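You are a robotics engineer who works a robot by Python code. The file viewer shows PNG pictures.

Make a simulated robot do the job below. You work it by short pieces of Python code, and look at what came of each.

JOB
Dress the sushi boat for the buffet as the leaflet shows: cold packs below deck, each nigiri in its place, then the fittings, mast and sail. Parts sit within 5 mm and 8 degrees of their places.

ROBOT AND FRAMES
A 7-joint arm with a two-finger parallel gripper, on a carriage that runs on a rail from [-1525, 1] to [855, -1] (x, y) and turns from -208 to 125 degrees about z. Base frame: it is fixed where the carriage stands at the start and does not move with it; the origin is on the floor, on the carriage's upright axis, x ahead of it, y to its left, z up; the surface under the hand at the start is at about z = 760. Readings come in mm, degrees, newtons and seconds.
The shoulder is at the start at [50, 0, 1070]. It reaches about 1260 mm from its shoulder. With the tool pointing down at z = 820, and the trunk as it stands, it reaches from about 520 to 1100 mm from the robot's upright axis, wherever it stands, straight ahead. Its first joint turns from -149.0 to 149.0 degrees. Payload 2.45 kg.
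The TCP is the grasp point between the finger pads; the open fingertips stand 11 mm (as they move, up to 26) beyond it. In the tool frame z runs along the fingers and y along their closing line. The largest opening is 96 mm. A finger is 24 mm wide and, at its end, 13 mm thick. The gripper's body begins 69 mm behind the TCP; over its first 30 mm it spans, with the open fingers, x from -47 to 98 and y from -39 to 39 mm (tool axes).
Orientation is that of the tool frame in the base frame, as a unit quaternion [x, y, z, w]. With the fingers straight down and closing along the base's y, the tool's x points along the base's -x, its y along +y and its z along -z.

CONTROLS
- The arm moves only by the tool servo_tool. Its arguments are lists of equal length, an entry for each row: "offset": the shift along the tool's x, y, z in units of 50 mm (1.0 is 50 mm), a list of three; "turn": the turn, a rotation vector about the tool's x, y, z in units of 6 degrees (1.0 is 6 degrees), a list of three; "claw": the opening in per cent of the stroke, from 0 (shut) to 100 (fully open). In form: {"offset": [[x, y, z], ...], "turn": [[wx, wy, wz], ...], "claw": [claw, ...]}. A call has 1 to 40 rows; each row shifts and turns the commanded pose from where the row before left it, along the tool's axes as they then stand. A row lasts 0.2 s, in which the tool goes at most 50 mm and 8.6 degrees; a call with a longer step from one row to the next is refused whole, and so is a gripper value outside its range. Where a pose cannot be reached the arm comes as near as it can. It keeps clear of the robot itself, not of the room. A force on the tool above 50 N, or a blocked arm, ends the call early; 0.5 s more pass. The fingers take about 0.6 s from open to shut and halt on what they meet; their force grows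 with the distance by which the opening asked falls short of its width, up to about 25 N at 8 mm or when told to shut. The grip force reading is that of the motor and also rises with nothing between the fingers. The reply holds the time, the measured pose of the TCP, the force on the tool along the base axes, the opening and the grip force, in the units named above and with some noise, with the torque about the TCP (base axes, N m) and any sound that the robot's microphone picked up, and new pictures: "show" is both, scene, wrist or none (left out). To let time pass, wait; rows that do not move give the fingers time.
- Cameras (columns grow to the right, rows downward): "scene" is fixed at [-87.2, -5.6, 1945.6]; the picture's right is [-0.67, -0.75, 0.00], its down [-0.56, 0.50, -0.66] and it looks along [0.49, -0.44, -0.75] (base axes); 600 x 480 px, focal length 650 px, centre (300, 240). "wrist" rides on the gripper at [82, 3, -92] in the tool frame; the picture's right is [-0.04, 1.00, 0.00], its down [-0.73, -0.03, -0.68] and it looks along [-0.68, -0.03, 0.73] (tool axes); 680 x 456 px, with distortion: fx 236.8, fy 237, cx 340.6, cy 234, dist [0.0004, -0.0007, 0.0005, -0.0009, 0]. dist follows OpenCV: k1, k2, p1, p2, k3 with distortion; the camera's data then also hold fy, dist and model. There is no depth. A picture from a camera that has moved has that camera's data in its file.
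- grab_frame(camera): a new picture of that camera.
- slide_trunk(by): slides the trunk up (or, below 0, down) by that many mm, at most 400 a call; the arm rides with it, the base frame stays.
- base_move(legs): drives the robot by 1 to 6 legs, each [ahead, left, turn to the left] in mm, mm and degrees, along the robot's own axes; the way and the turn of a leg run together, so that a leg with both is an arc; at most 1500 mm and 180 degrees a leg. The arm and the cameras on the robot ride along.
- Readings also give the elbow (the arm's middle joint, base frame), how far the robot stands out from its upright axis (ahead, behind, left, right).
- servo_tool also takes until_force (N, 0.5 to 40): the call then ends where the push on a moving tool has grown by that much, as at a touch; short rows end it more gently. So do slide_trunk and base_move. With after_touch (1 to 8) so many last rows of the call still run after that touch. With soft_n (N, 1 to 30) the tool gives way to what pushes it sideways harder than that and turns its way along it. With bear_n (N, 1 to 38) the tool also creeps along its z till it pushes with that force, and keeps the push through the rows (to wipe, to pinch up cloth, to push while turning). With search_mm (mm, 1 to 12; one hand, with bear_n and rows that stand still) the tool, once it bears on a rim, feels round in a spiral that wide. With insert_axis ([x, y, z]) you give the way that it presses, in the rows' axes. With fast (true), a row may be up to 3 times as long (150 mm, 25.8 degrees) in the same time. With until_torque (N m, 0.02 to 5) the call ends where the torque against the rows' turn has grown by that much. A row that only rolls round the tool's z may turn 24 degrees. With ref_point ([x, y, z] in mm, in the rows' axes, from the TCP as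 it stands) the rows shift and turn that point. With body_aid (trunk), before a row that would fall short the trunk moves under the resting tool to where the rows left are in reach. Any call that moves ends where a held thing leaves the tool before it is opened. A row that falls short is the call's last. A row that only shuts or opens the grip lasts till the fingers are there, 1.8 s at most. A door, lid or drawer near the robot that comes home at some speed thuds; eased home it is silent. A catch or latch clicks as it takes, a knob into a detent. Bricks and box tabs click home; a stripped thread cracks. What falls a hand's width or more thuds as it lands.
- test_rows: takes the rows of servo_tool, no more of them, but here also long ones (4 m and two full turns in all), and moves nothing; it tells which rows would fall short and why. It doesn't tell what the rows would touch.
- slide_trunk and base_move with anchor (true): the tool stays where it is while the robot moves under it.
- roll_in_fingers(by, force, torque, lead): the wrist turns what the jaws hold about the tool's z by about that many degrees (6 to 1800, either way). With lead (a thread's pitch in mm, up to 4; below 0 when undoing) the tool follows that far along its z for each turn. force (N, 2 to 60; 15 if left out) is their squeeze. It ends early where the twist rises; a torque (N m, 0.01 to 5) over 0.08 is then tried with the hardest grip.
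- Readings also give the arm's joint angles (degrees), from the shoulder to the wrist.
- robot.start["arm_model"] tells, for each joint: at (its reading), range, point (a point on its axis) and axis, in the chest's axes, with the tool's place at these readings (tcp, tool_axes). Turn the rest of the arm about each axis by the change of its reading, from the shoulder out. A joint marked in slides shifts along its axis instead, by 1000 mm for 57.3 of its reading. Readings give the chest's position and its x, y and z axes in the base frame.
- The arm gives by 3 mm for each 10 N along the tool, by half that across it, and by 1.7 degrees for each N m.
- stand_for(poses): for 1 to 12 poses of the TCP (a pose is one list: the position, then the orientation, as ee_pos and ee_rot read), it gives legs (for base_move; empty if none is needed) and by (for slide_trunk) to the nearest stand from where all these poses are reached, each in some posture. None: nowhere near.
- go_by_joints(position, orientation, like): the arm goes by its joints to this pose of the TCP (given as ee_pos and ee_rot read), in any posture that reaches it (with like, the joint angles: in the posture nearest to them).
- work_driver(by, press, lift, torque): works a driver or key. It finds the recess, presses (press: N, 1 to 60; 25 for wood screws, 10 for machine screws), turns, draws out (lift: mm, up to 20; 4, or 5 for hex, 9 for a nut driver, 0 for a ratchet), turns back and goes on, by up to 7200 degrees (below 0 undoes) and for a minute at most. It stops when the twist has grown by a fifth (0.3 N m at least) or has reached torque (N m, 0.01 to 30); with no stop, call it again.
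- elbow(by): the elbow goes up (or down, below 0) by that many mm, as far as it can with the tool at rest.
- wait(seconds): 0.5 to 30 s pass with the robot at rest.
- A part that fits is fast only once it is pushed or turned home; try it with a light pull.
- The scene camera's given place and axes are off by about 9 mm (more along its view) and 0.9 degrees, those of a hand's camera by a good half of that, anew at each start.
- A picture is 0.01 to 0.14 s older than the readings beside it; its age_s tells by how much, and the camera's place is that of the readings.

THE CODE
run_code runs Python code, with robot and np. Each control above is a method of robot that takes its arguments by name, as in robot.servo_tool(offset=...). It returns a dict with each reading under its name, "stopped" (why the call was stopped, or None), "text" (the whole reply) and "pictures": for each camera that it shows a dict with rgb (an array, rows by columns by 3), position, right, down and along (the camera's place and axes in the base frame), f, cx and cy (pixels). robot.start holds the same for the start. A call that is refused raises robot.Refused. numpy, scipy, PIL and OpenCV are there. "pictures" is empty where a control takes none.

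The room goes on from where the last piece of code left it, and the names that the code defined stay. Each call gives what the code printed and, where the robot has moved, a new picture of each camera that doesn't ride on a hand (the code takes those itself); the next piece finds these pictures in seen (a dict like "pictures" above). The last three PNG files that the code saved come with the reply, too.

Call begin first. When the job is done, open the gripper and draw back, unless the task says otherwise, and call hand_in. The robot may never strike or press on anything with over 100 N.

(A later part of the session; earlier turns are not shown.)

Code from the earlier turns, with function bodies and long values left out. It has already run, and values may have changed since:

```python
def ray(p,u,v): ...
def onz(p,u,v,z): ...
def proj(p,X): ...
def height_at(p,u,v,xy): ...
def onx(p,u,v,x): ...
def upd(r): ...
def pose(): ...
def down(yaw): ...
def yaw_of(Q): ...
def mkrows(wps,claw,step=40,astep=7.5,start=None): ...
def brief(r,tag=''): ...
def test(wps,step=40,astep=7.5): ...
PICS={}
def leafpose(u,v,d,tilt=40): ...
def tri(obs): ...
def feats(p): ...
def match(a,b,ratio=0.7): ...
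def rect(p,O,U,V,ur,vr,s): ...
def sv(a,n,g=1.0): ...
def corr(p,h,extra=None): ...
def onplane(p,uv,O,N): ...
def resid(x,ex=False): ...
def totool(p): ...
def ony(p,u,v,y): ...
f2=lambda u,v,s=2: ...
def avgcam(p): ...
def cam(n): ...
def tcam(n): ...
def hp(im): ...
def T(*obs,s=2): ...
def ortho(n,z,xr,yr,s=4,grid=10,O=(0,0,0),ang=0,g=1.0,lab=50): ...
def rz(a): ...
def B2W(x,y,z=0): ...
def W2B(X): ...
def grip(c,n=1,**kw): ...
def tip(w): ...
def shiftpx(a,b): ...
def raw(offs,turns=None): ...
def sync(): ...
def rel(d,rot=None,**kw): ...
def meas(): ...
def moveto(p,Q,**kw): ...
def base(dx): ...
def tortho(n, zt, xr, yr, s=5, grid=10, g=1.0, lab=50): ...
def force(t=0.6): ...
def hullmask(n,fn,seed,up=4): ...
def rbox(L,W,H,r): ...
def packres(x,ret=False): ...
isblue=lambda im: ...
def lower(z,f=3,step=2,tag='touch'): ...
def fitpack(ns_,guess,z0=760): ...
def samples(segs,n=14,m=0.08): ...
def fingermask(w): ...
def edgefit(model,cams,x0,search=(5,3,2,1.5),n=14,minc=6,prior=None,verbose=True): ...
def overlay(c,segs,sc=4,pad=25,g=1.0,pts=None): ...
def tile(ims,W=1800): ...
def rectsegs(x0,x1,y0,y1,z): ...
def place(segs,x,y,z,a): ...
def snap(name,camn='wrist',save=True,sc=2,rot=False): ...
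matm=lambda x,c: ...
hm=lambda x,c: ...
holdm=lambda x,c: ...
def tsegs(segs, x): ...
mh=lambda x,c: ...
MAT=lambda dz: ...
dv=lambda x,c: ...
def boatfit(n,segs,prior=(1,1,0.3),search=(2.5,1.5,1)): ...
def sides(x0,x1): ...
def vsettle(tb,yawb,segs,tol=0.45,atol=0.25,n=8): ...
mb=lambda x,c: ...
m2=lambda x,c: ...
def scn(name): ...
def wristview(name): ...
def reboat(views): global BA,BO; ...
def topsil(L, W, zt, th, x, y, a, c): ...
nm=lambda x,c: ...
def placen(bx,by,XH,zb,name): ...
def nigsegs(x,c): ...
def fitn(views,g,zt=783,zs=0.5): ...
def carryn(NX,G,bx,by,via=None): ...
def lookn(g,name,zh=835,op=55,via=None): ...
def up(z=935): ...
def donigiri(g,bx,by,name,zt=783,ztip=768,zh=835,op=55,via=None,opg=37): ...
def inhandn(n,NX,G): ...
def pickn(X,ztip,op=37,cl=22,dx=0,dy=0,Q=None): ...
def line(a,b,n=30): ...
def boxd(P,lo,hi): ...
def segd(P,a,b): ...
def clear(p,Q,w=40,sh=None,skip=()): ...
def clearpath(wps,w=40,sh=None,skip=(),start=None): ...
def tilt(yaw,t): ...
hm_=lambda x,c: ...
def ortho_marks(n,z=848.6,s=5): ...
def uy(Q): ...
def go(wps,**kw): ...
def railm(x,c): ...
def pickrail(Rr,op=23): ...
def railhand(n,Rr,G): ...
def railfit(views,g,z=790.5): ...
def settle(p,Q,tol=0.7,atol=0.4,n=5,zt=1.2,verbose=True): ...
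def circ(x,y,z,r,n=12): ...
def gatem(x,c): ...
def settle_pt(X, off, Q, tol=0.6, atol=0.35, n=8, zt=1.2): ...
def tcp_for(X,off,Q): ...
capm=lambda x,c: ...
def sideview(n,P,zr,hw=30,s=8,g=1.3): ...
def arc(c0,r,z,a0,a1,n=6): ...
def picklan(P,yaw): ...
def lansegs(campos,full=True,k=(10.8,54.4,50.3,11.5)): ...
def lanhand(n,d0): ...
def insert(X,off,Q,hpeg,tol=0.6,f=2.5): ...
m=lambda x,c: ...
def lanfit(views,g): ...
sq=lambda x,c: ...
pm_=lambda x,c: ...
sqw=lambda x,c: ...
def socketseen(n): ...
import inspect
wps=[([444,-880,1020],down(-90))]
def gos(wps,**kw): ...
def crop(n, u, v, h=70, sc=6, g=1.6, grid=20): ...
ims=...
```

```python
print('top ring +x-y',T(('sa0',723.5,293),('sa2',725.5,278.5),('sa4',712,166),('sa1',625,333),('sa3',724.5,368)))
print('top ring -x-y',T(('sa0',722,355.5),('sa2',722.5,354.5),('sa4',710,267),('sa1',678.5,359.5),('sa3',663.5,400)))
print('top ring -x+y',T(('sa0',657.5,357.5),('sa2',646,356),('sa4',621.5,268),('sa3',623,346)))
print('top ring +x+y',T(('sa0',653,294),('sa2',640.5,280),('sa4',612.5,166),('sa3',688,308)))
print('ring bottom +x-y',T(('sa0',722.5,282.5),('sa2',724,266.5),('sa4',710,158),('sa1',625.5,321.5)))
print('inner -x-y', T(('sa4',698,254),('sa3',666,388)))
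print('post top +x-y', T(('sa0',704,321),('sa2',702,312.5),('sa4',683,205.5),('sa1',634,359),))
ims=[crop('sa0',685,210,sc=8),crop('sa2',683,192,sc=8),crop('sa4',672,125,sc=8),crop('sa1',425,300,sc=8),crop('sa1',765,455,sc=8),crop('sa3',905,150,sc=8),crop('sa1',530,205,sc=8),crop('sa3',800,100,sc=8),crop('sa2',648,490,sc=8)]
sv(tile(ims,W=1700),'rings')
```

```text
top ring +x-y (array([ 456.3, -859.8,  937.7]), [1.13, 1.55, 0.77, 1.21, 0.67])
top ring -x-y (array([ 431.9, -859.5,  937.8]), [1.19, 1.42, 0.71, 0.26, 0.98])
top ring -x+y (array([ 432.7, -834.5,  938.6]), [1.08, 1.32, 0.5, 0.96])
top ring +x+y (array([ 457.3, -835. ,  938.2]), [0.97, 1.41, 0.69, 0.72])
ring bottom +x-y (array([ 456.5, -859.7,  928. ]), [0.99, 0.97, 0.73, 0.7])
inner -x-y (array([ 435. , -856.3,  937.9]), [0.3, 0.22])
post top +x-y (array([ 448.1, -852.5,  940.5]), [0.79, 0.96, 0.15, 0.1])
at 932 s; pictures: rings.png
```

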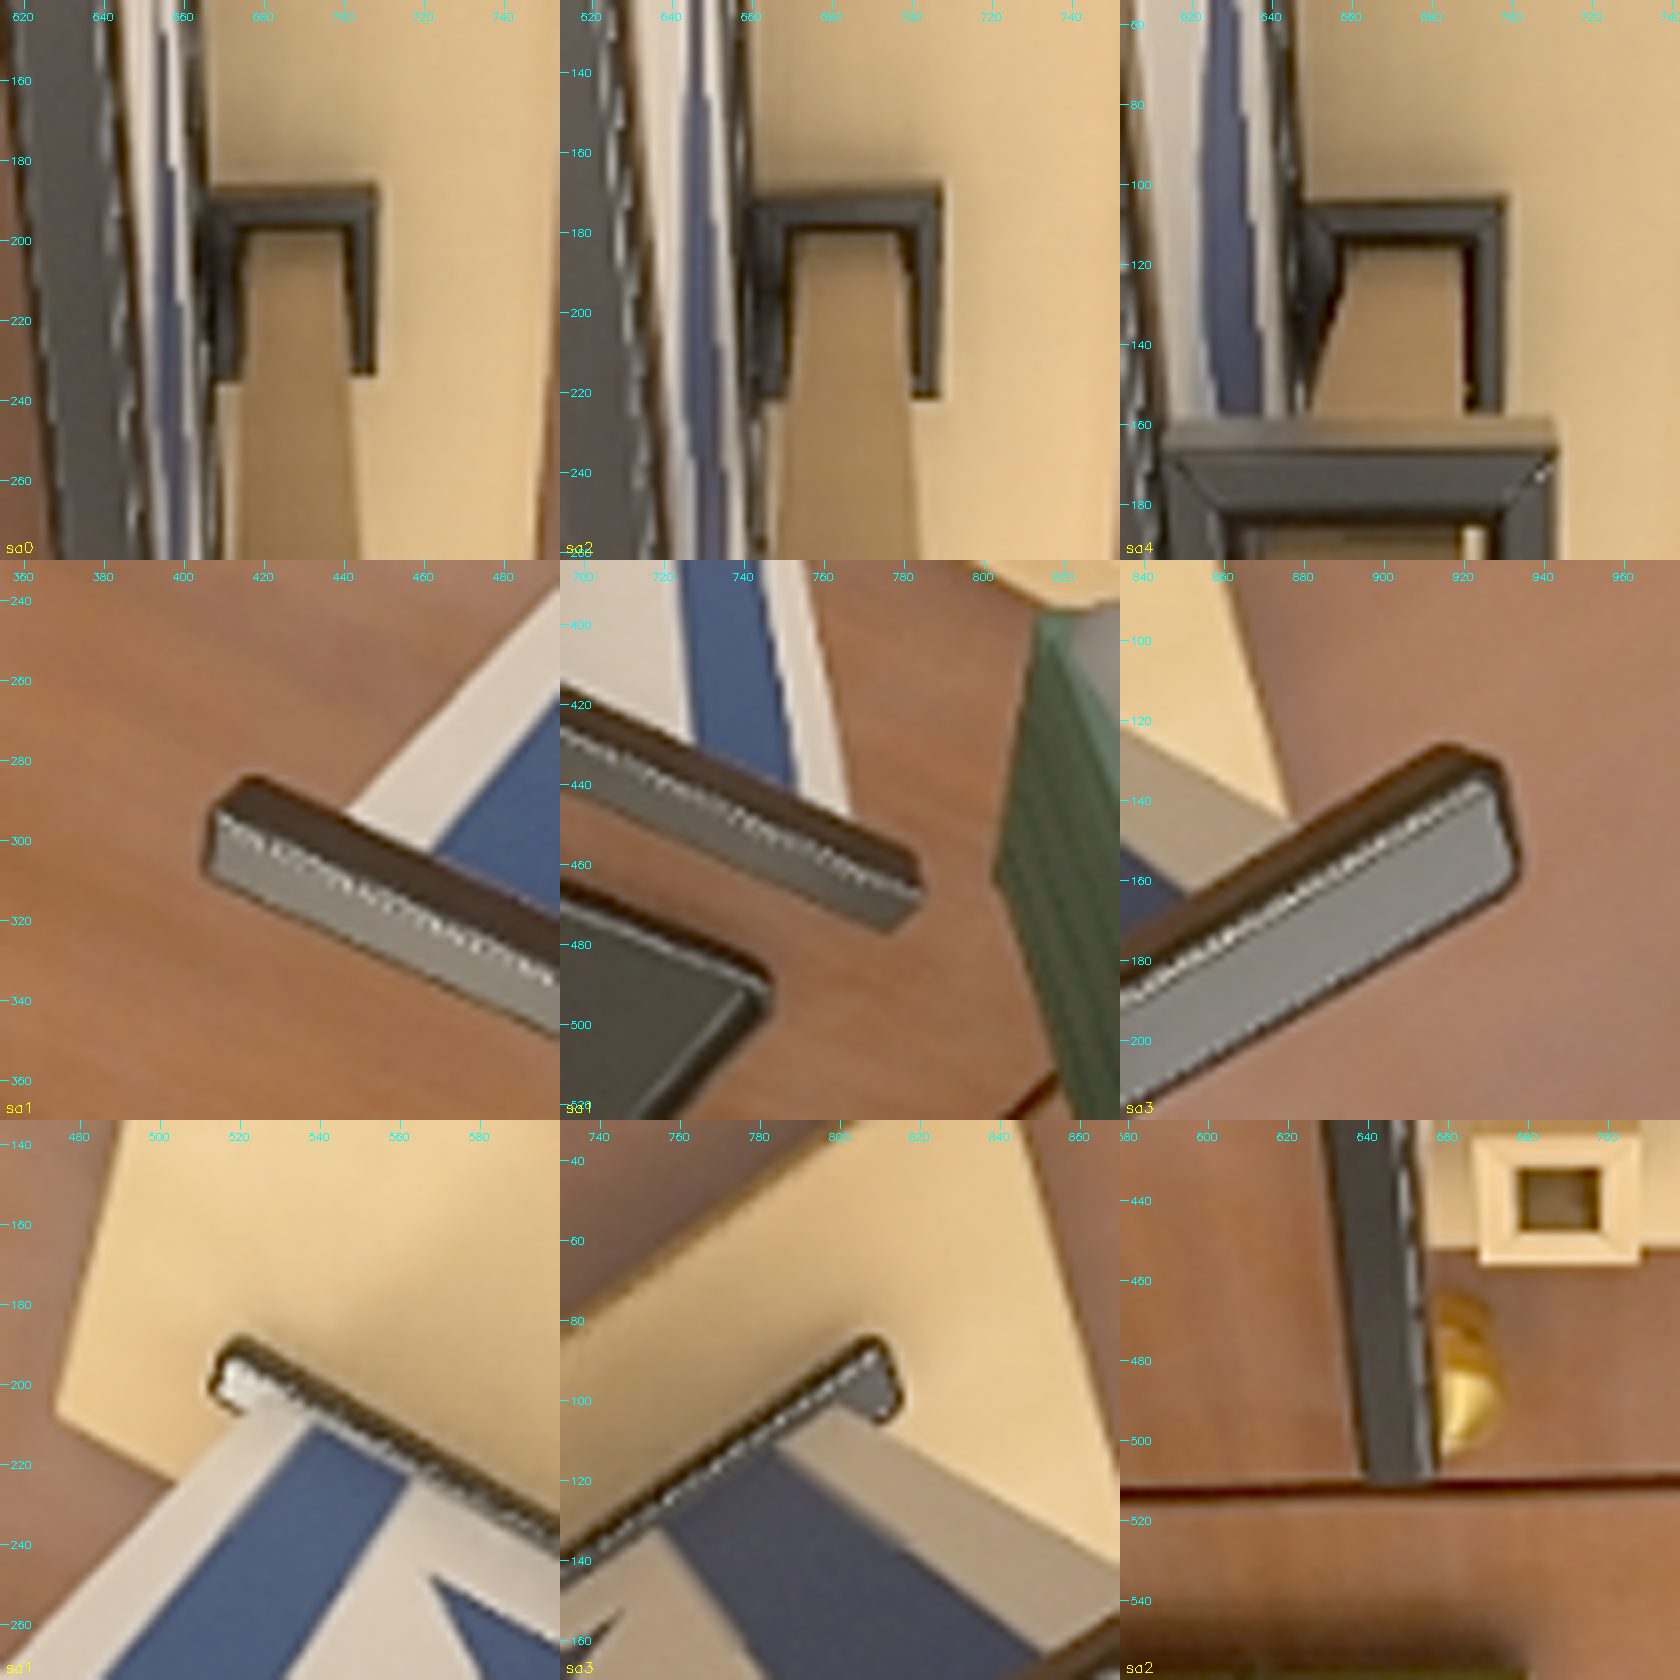

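```python
gos([([420,-840,1180],down(0)),([570,-525,1170],down(0))],claw=85); snap('mt0')
gos([([600,-560,1170],down(60))],claw=85); snap('mt1')
gos([([600,-505,1170],down(-35))],claw=85); snap('mt2')
```

```text
t 935.2 pos [ 568.6 -525.5 1169.4] yaw 0.2 z [   0.6   -0.4 -100. ] F [-0.3, 0.2, -0.8] w 81.9 gf 0.1 J [45.3, 104.3, 8.4, 8.4, 0.1, -104.0, 134.0] stop None []
 t 937.5 pos [ 599.3 -558.6 1172.6] yaw 60.0 z [   0.5    0.3 -100. ] F [-0.8, -0.1, 0.7] w 81.9 gf 0.0 J [45.6, 103.5, 9.7, 9.7, 0.3, -103.6, 73.9] stop None []
 t 940.7 pos [ 598.2 -503.3 1170.5] yaw -34.8 z [   0.4    0.1 -100. ] F [0.4, 0.3, 0.0] w 81.9 gf 0.0 J [42.6, 104.2, 8.6, 8.6, 0.3, -104.1, 171.8] stop None []
at 941 s; pictures: scene, mt0.png, mt1.png, mt2.png
```

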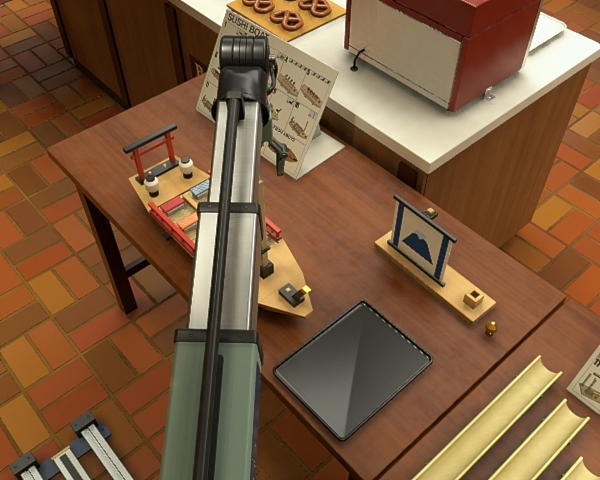

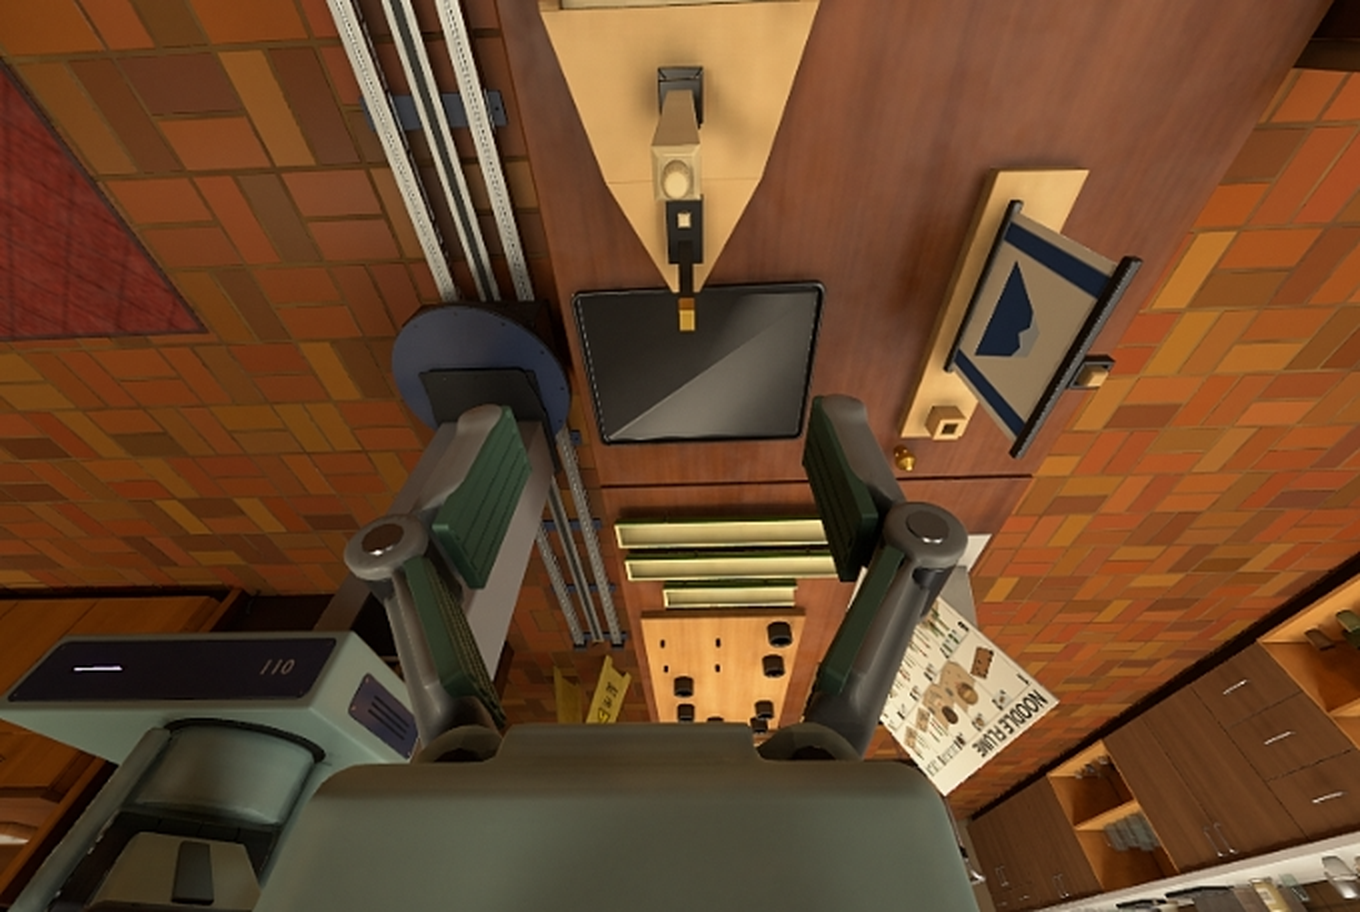

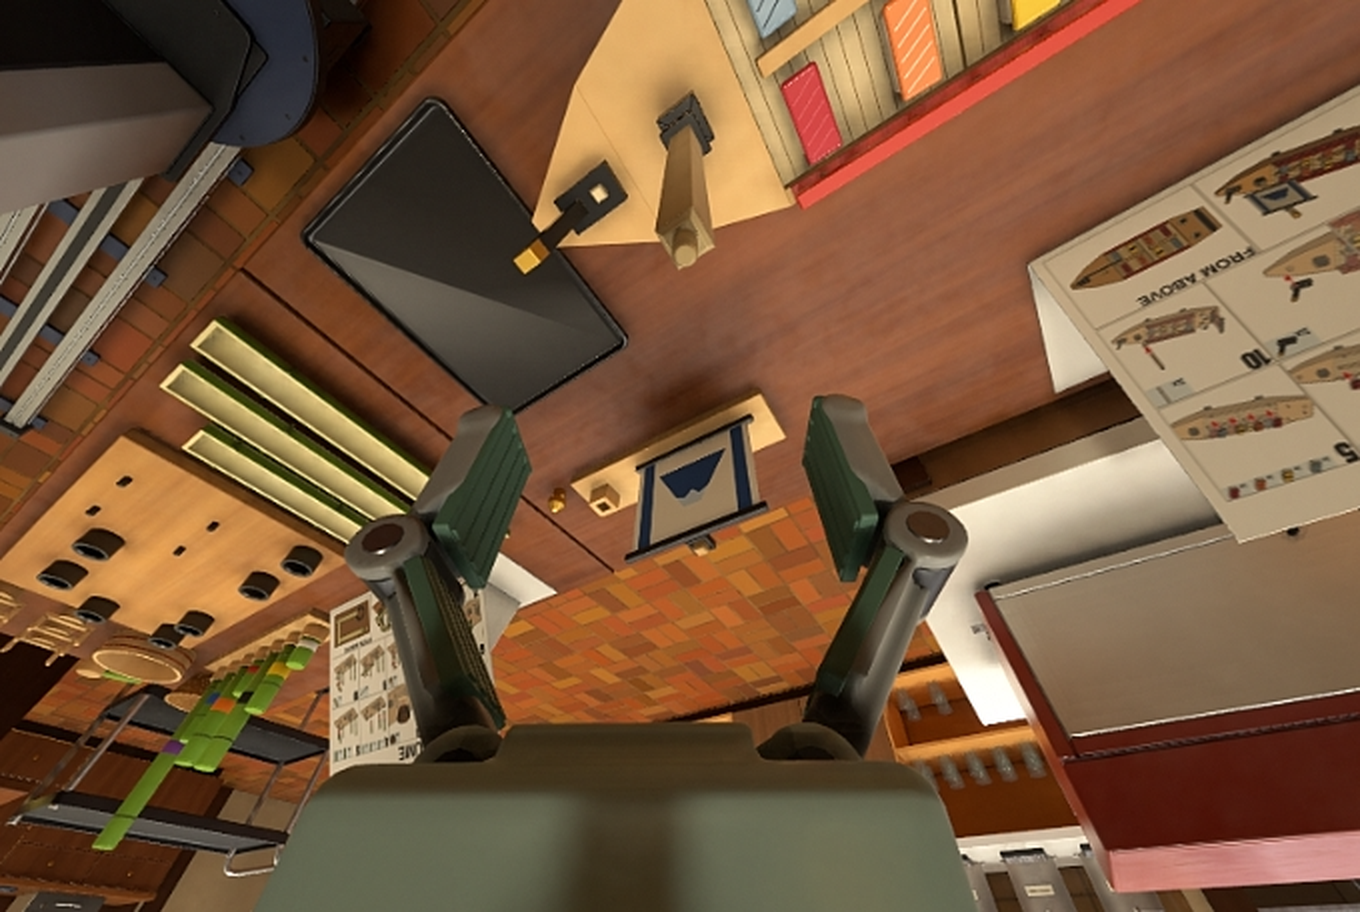

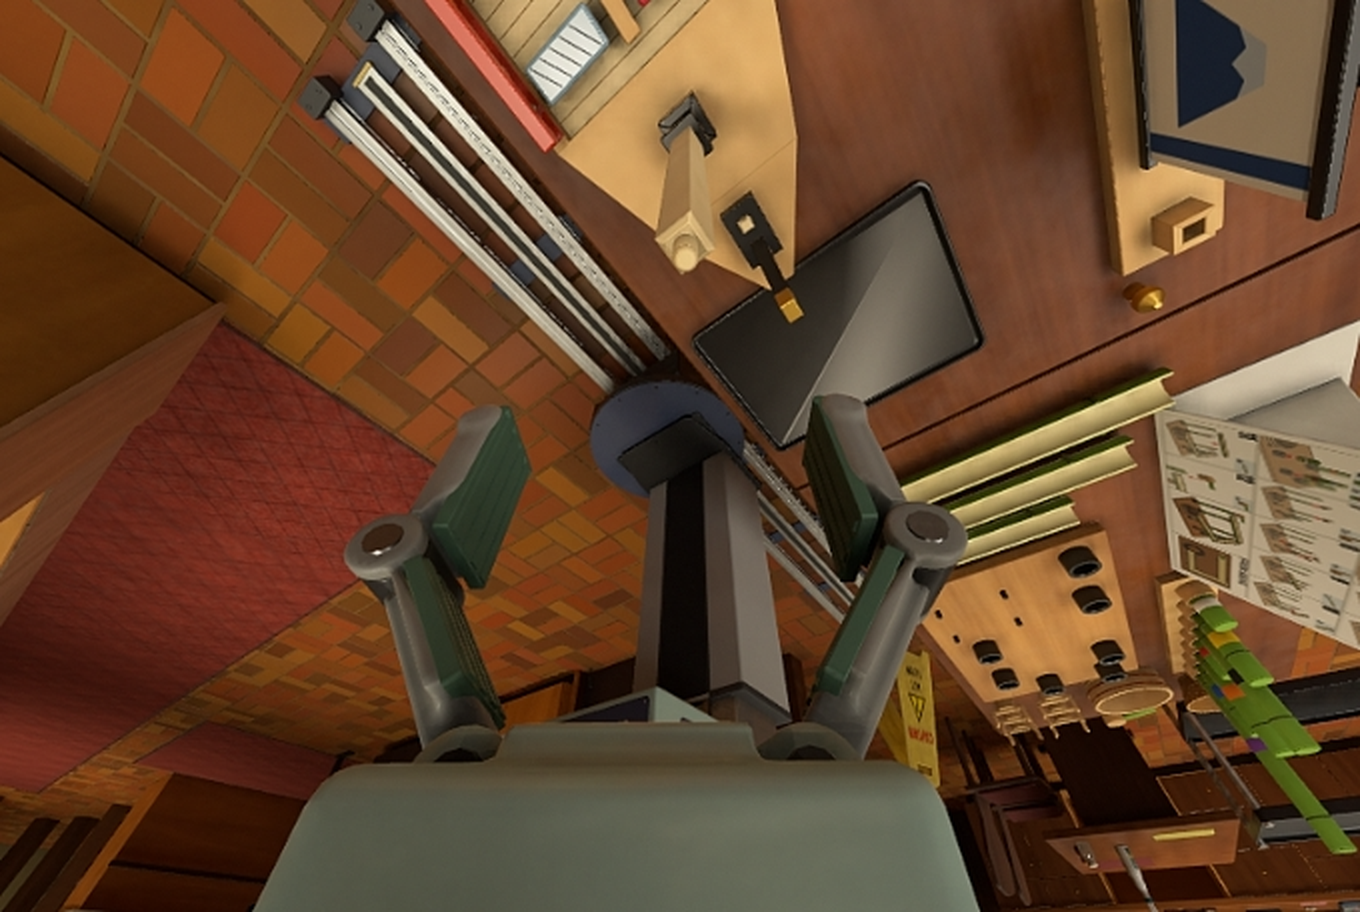

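```python
ims=[crop('mt0',677,175,h=50,sc=11,g=1.0,grid=10),crop('mt1',685,238,h=50,sc=11,g=1.2,grid=10),crop('mt2',685,242,h=50,sc=11,g=1.0,grid=10)]
ims+=[crop('mt0',680,95,h=50,sc=11,g=1.8,grid=10),crop('mt1',686,125,h=50,sc=11,g=1.8,grid=10),crop('mt2',688,125,h=50,sc=11,g=1.8,grid=10)]
sv(tile(ims,W=1700),'mtop')
```

```text
at 941 s; pictures: mtop.png
```

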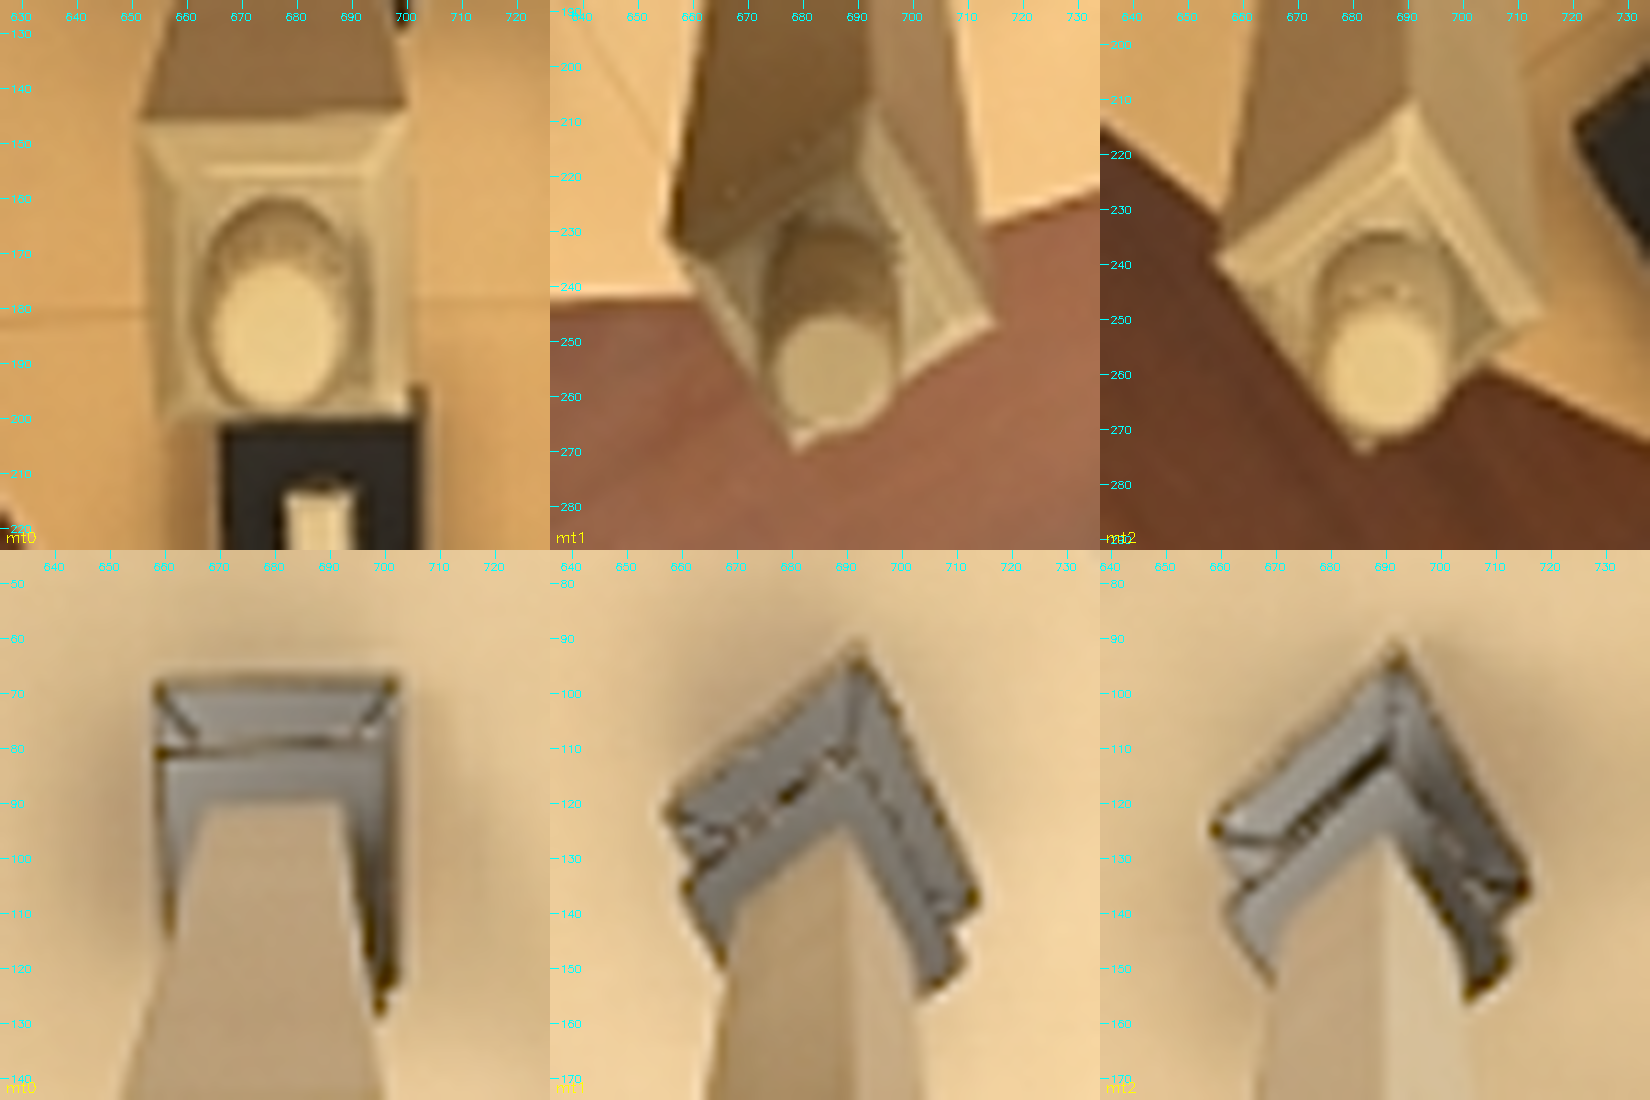

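```python
print('pin top',T(('mt0',676.2,184.7),('mt1',685.5,255.6),('mt2',686,259.7)))
# square corners: in mt0 top of image = +x, right = -y
A=T(('mt0',651,146),('mt1',692,206),('mt2',654.5,239.5)); print('+x+y',A)
B=T(('mt0',700.5,143.5),('mt1',715.5,246.5),('mt2',691,210)); print('+x-y',B)
Cc=T(('mt0',701.5,199.5),('mt1',679,270.5),('mt2',715.5,249.5)); print('-x-y',Cc)
D=T(('mt0',655,201),('mt1',655,231),('mt2',682,275)); print('-x+y',D)
print((A[0]+B[0]+Cc[0]+D[0])/4)
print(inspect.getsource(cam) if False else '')
c=cam('mt0'); print(c.keys())
```

```text
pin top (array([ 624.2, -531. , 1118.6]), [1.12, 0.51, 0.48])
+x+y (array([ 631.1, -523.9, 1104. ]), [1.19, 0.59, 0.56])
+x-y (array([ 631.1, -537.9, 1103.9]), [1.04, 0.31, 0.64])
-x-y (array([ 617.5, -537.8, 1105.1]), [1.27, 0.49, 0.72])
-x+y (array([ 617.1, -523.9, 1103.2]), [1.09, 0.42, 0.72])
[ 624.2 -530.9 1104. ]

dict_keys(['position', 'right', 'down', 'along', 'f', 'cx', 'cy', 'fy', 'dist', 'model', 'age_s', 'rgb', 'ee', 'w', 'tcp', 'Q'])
at 941 s; pictures: none, as the robot has not moved
```

```python
MT=np.array([624.2,-531.0,1118.0])
gos([([560,-600,1180],down(0)),([444,-843,1100],down(-1)),([444.5,-843,990],down(-1))],claw=62); snap('sa5')
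ims=[ortho(n,938,(345,545),(-875,-810),s=8,g=1.5,lab=20) for n in ['sa0','sa1','sa3','sa5']]
sv(np.vstack(ims),'o')
```

```text
t 944.4 pos [ 444.2 -847.4  989.7] yaw -1.0 z [   0.4    0.4 -100. ] F [0.9, 0.2, -0.6] w 58.9 gf 0.1 J [65.1, 90.3, 13.5, 13.5, 0.3, -90.4, 115.4] stop None []
at 944 s; pictures: scene, sa5.png
```

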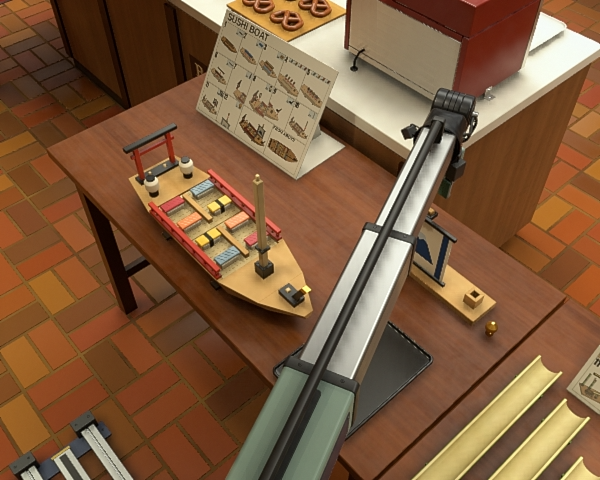

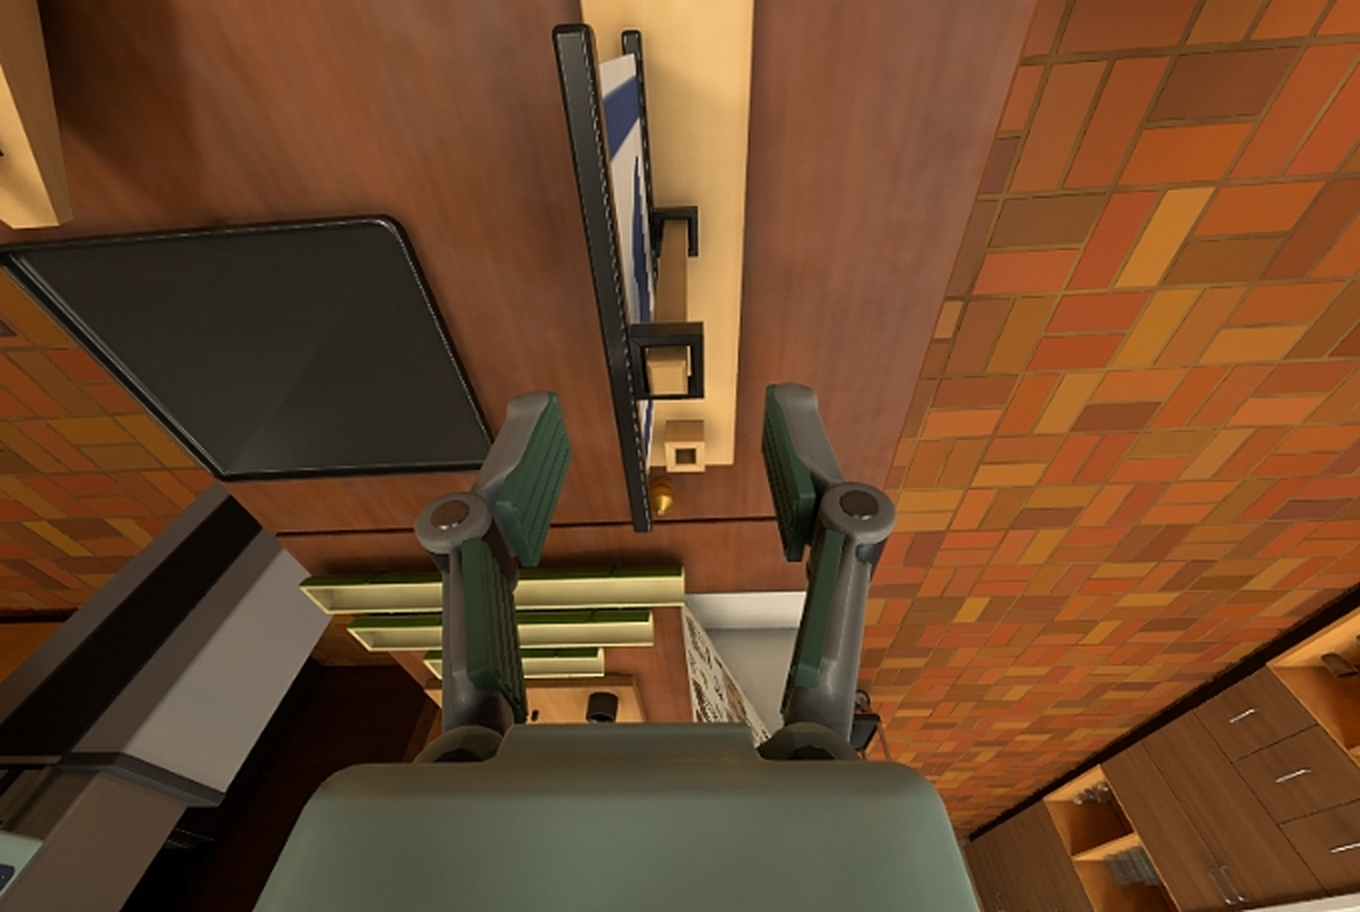

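```python
print([i.shape for i in ims])
sv(np.vstack(ims),'osail')
```

```text
[(520, 1600, 3), (520, 1600, 3), (520, 1600, 3), (520, 1600, 3)]
at 944 s; pictures: none, as the robot has not moved
```

```python
sv(np.vstack(ims[:2]),'osa')
sv(np.vstack(ims[2:]),'osb')
```

```text
at 944 s; pictures: osa.png, osb.png
```

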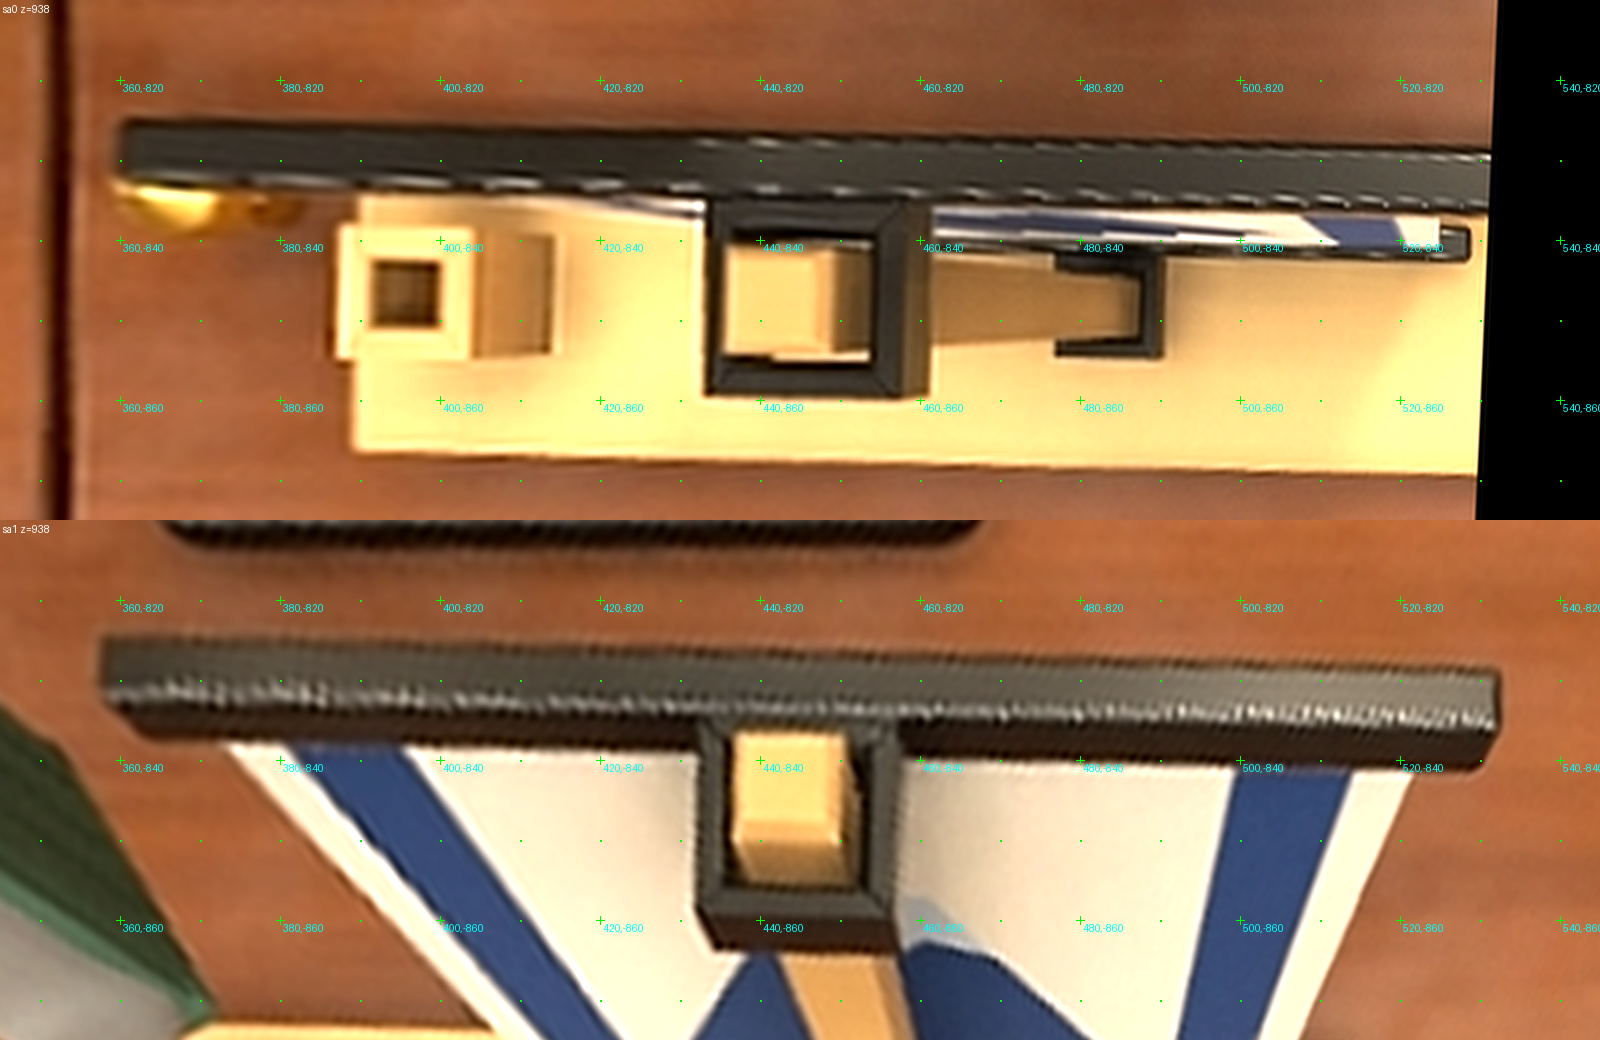

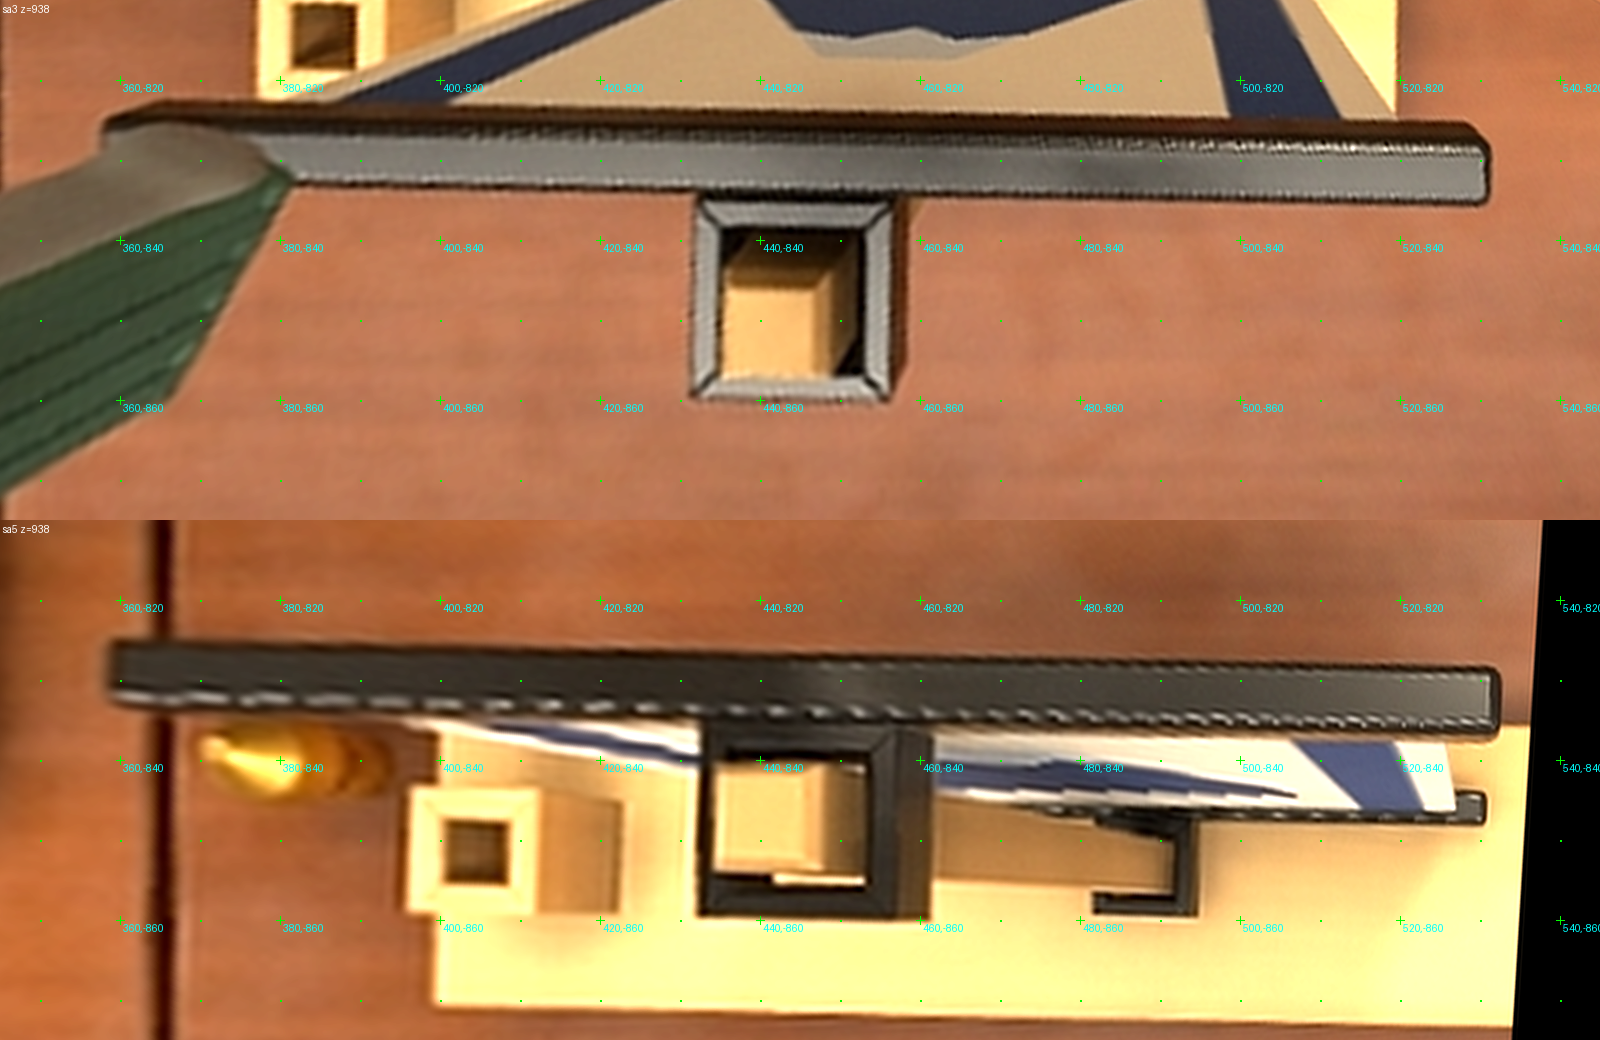

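```python
Qs=down(-1.25)
settle(np.array([444.6,-843.1,975]),Qs)
r=go([([444.6,-843.1,938],Qs)],until_force=3,step=5) if False else None
lower(938,f=3,step=4)
settle(np.array([444.6,-843.1,938]),Qs,tol=0.5)
snap('sg0')
```

```text
settled 5 [ 444.4 -841.8  974.4] err [ 0.2 -1.3  0.6] [-0.28, -0.05, 0.2]
  lower -> [ 443.7 -840.8  937.6] F [-0.1 -0.1 -0.2] free
settled 5 [ 444.3 -842.3  938.4] err [ 0.3 -0.8 -0.4] [0.05, 0.02, 0.05]
at 953 s; pictures: scene, sg0.png
```

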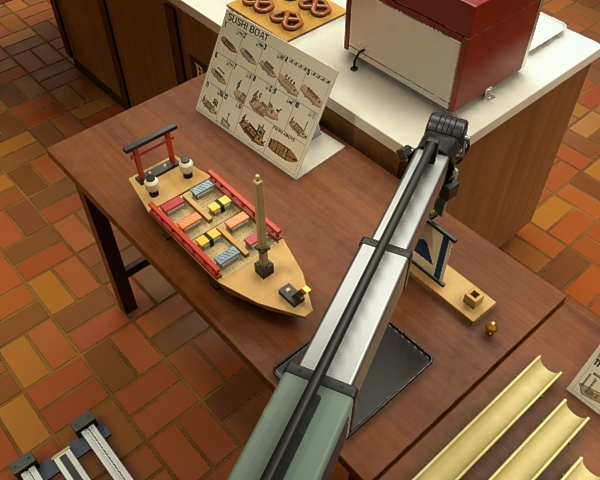

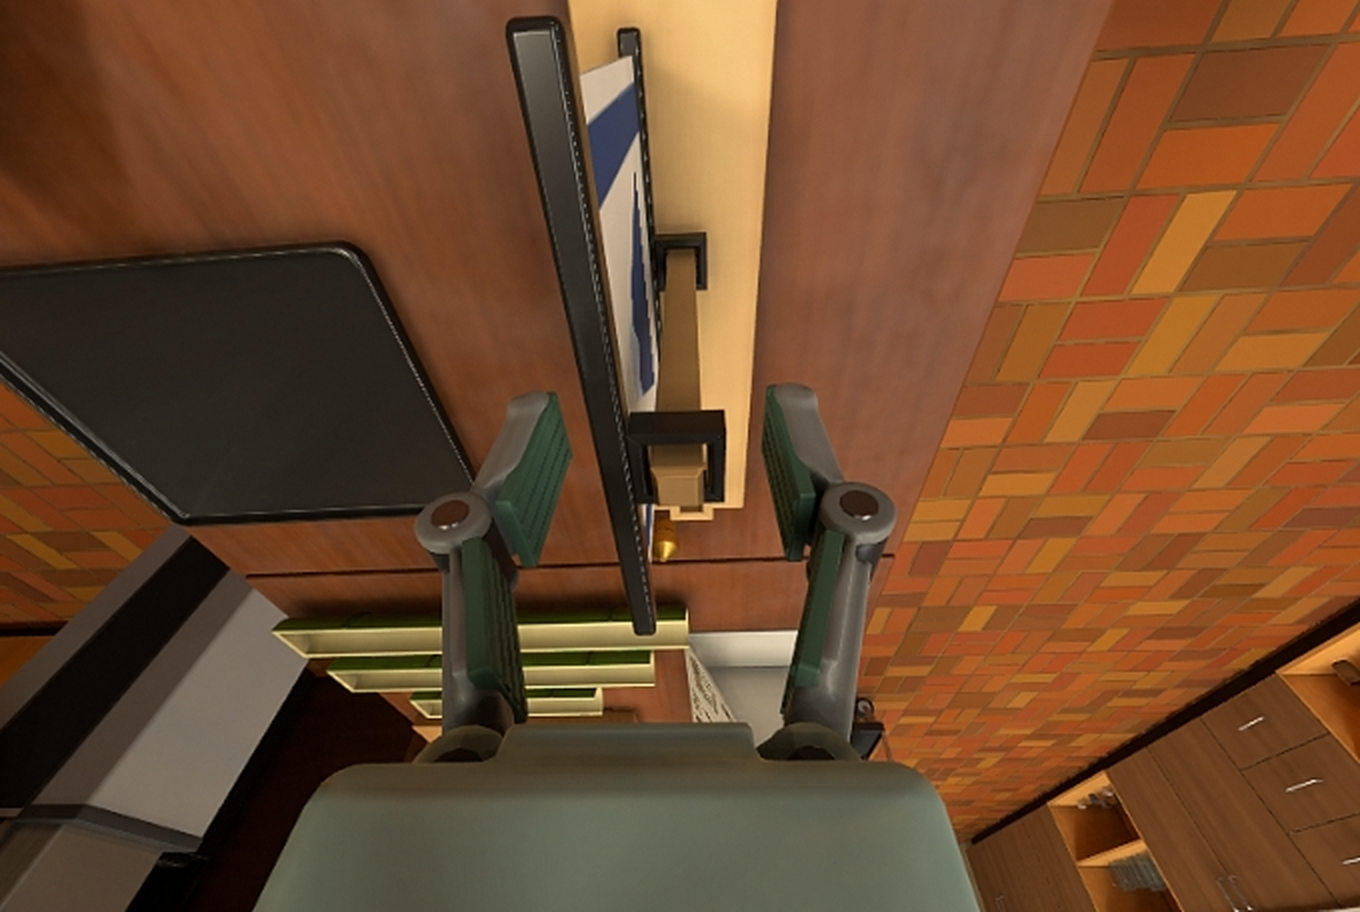

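```python
sv(tortho('sg0',0.4,(-40,100),(-35,35),s=10,g=1.5,lab=10),'tg')
print(meas()[0])
```

```text
[ 444.3 -842.3  938.4]
at 953 s; pictures: tg.png
```

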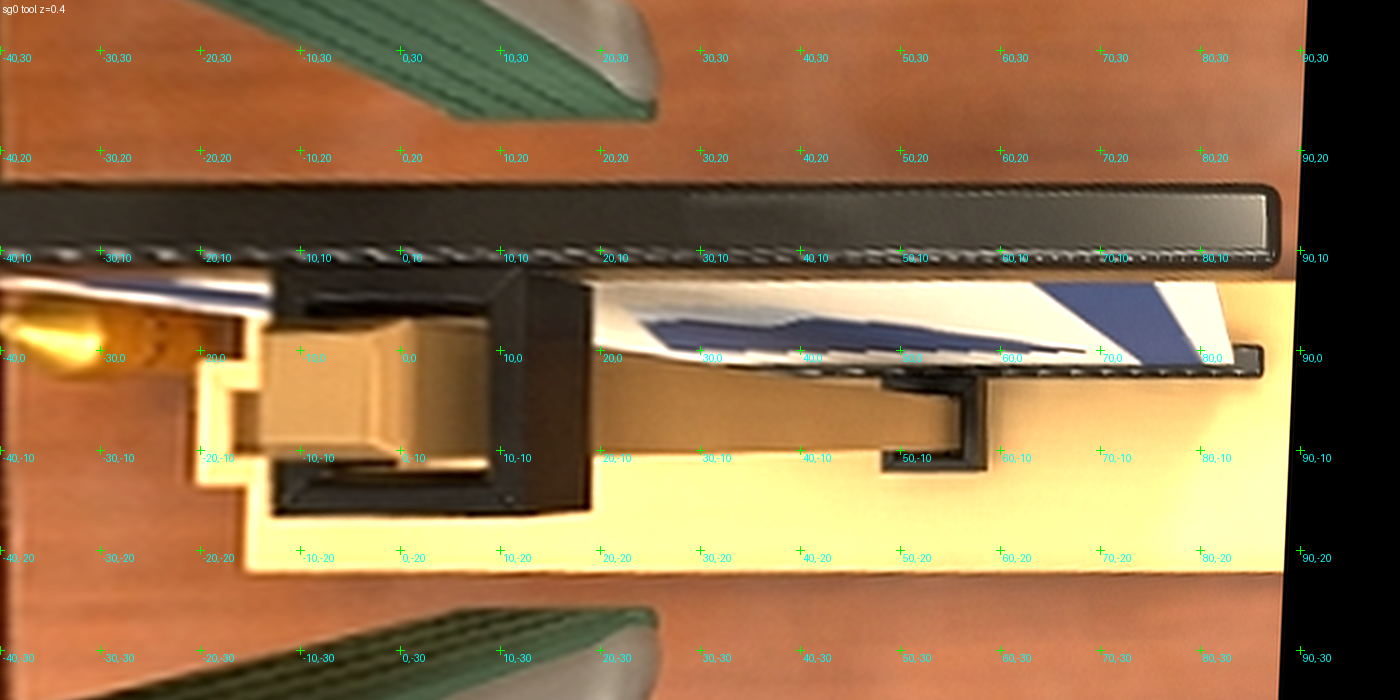

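```python
grip(40); grip(30,n=2); print(force())
grip(20,n=2); print(force())
snap('sg1',save=False)
r=rel([0,0,12],step=3,until_force=4)
print(force())
snap('sg2')
```

```text
[ 0.1 -0.2  2.4]
[ 0.3 -0.2  2.6]
 t 957.6 pos [ 446.4 -842.4  950.8] yaw -1.3 z [  -0.    -0.2 -100. ] F [-0.1, -0.1, -0.6] w 33.2 gf 23.6 J [64.8, 87.9, 13.4, 13.4, -0.1, -87.8, 116.0] stop None []
[ 0.1  0.1 -0.3]
at 958 s; pictures: scene, sg2.png
```

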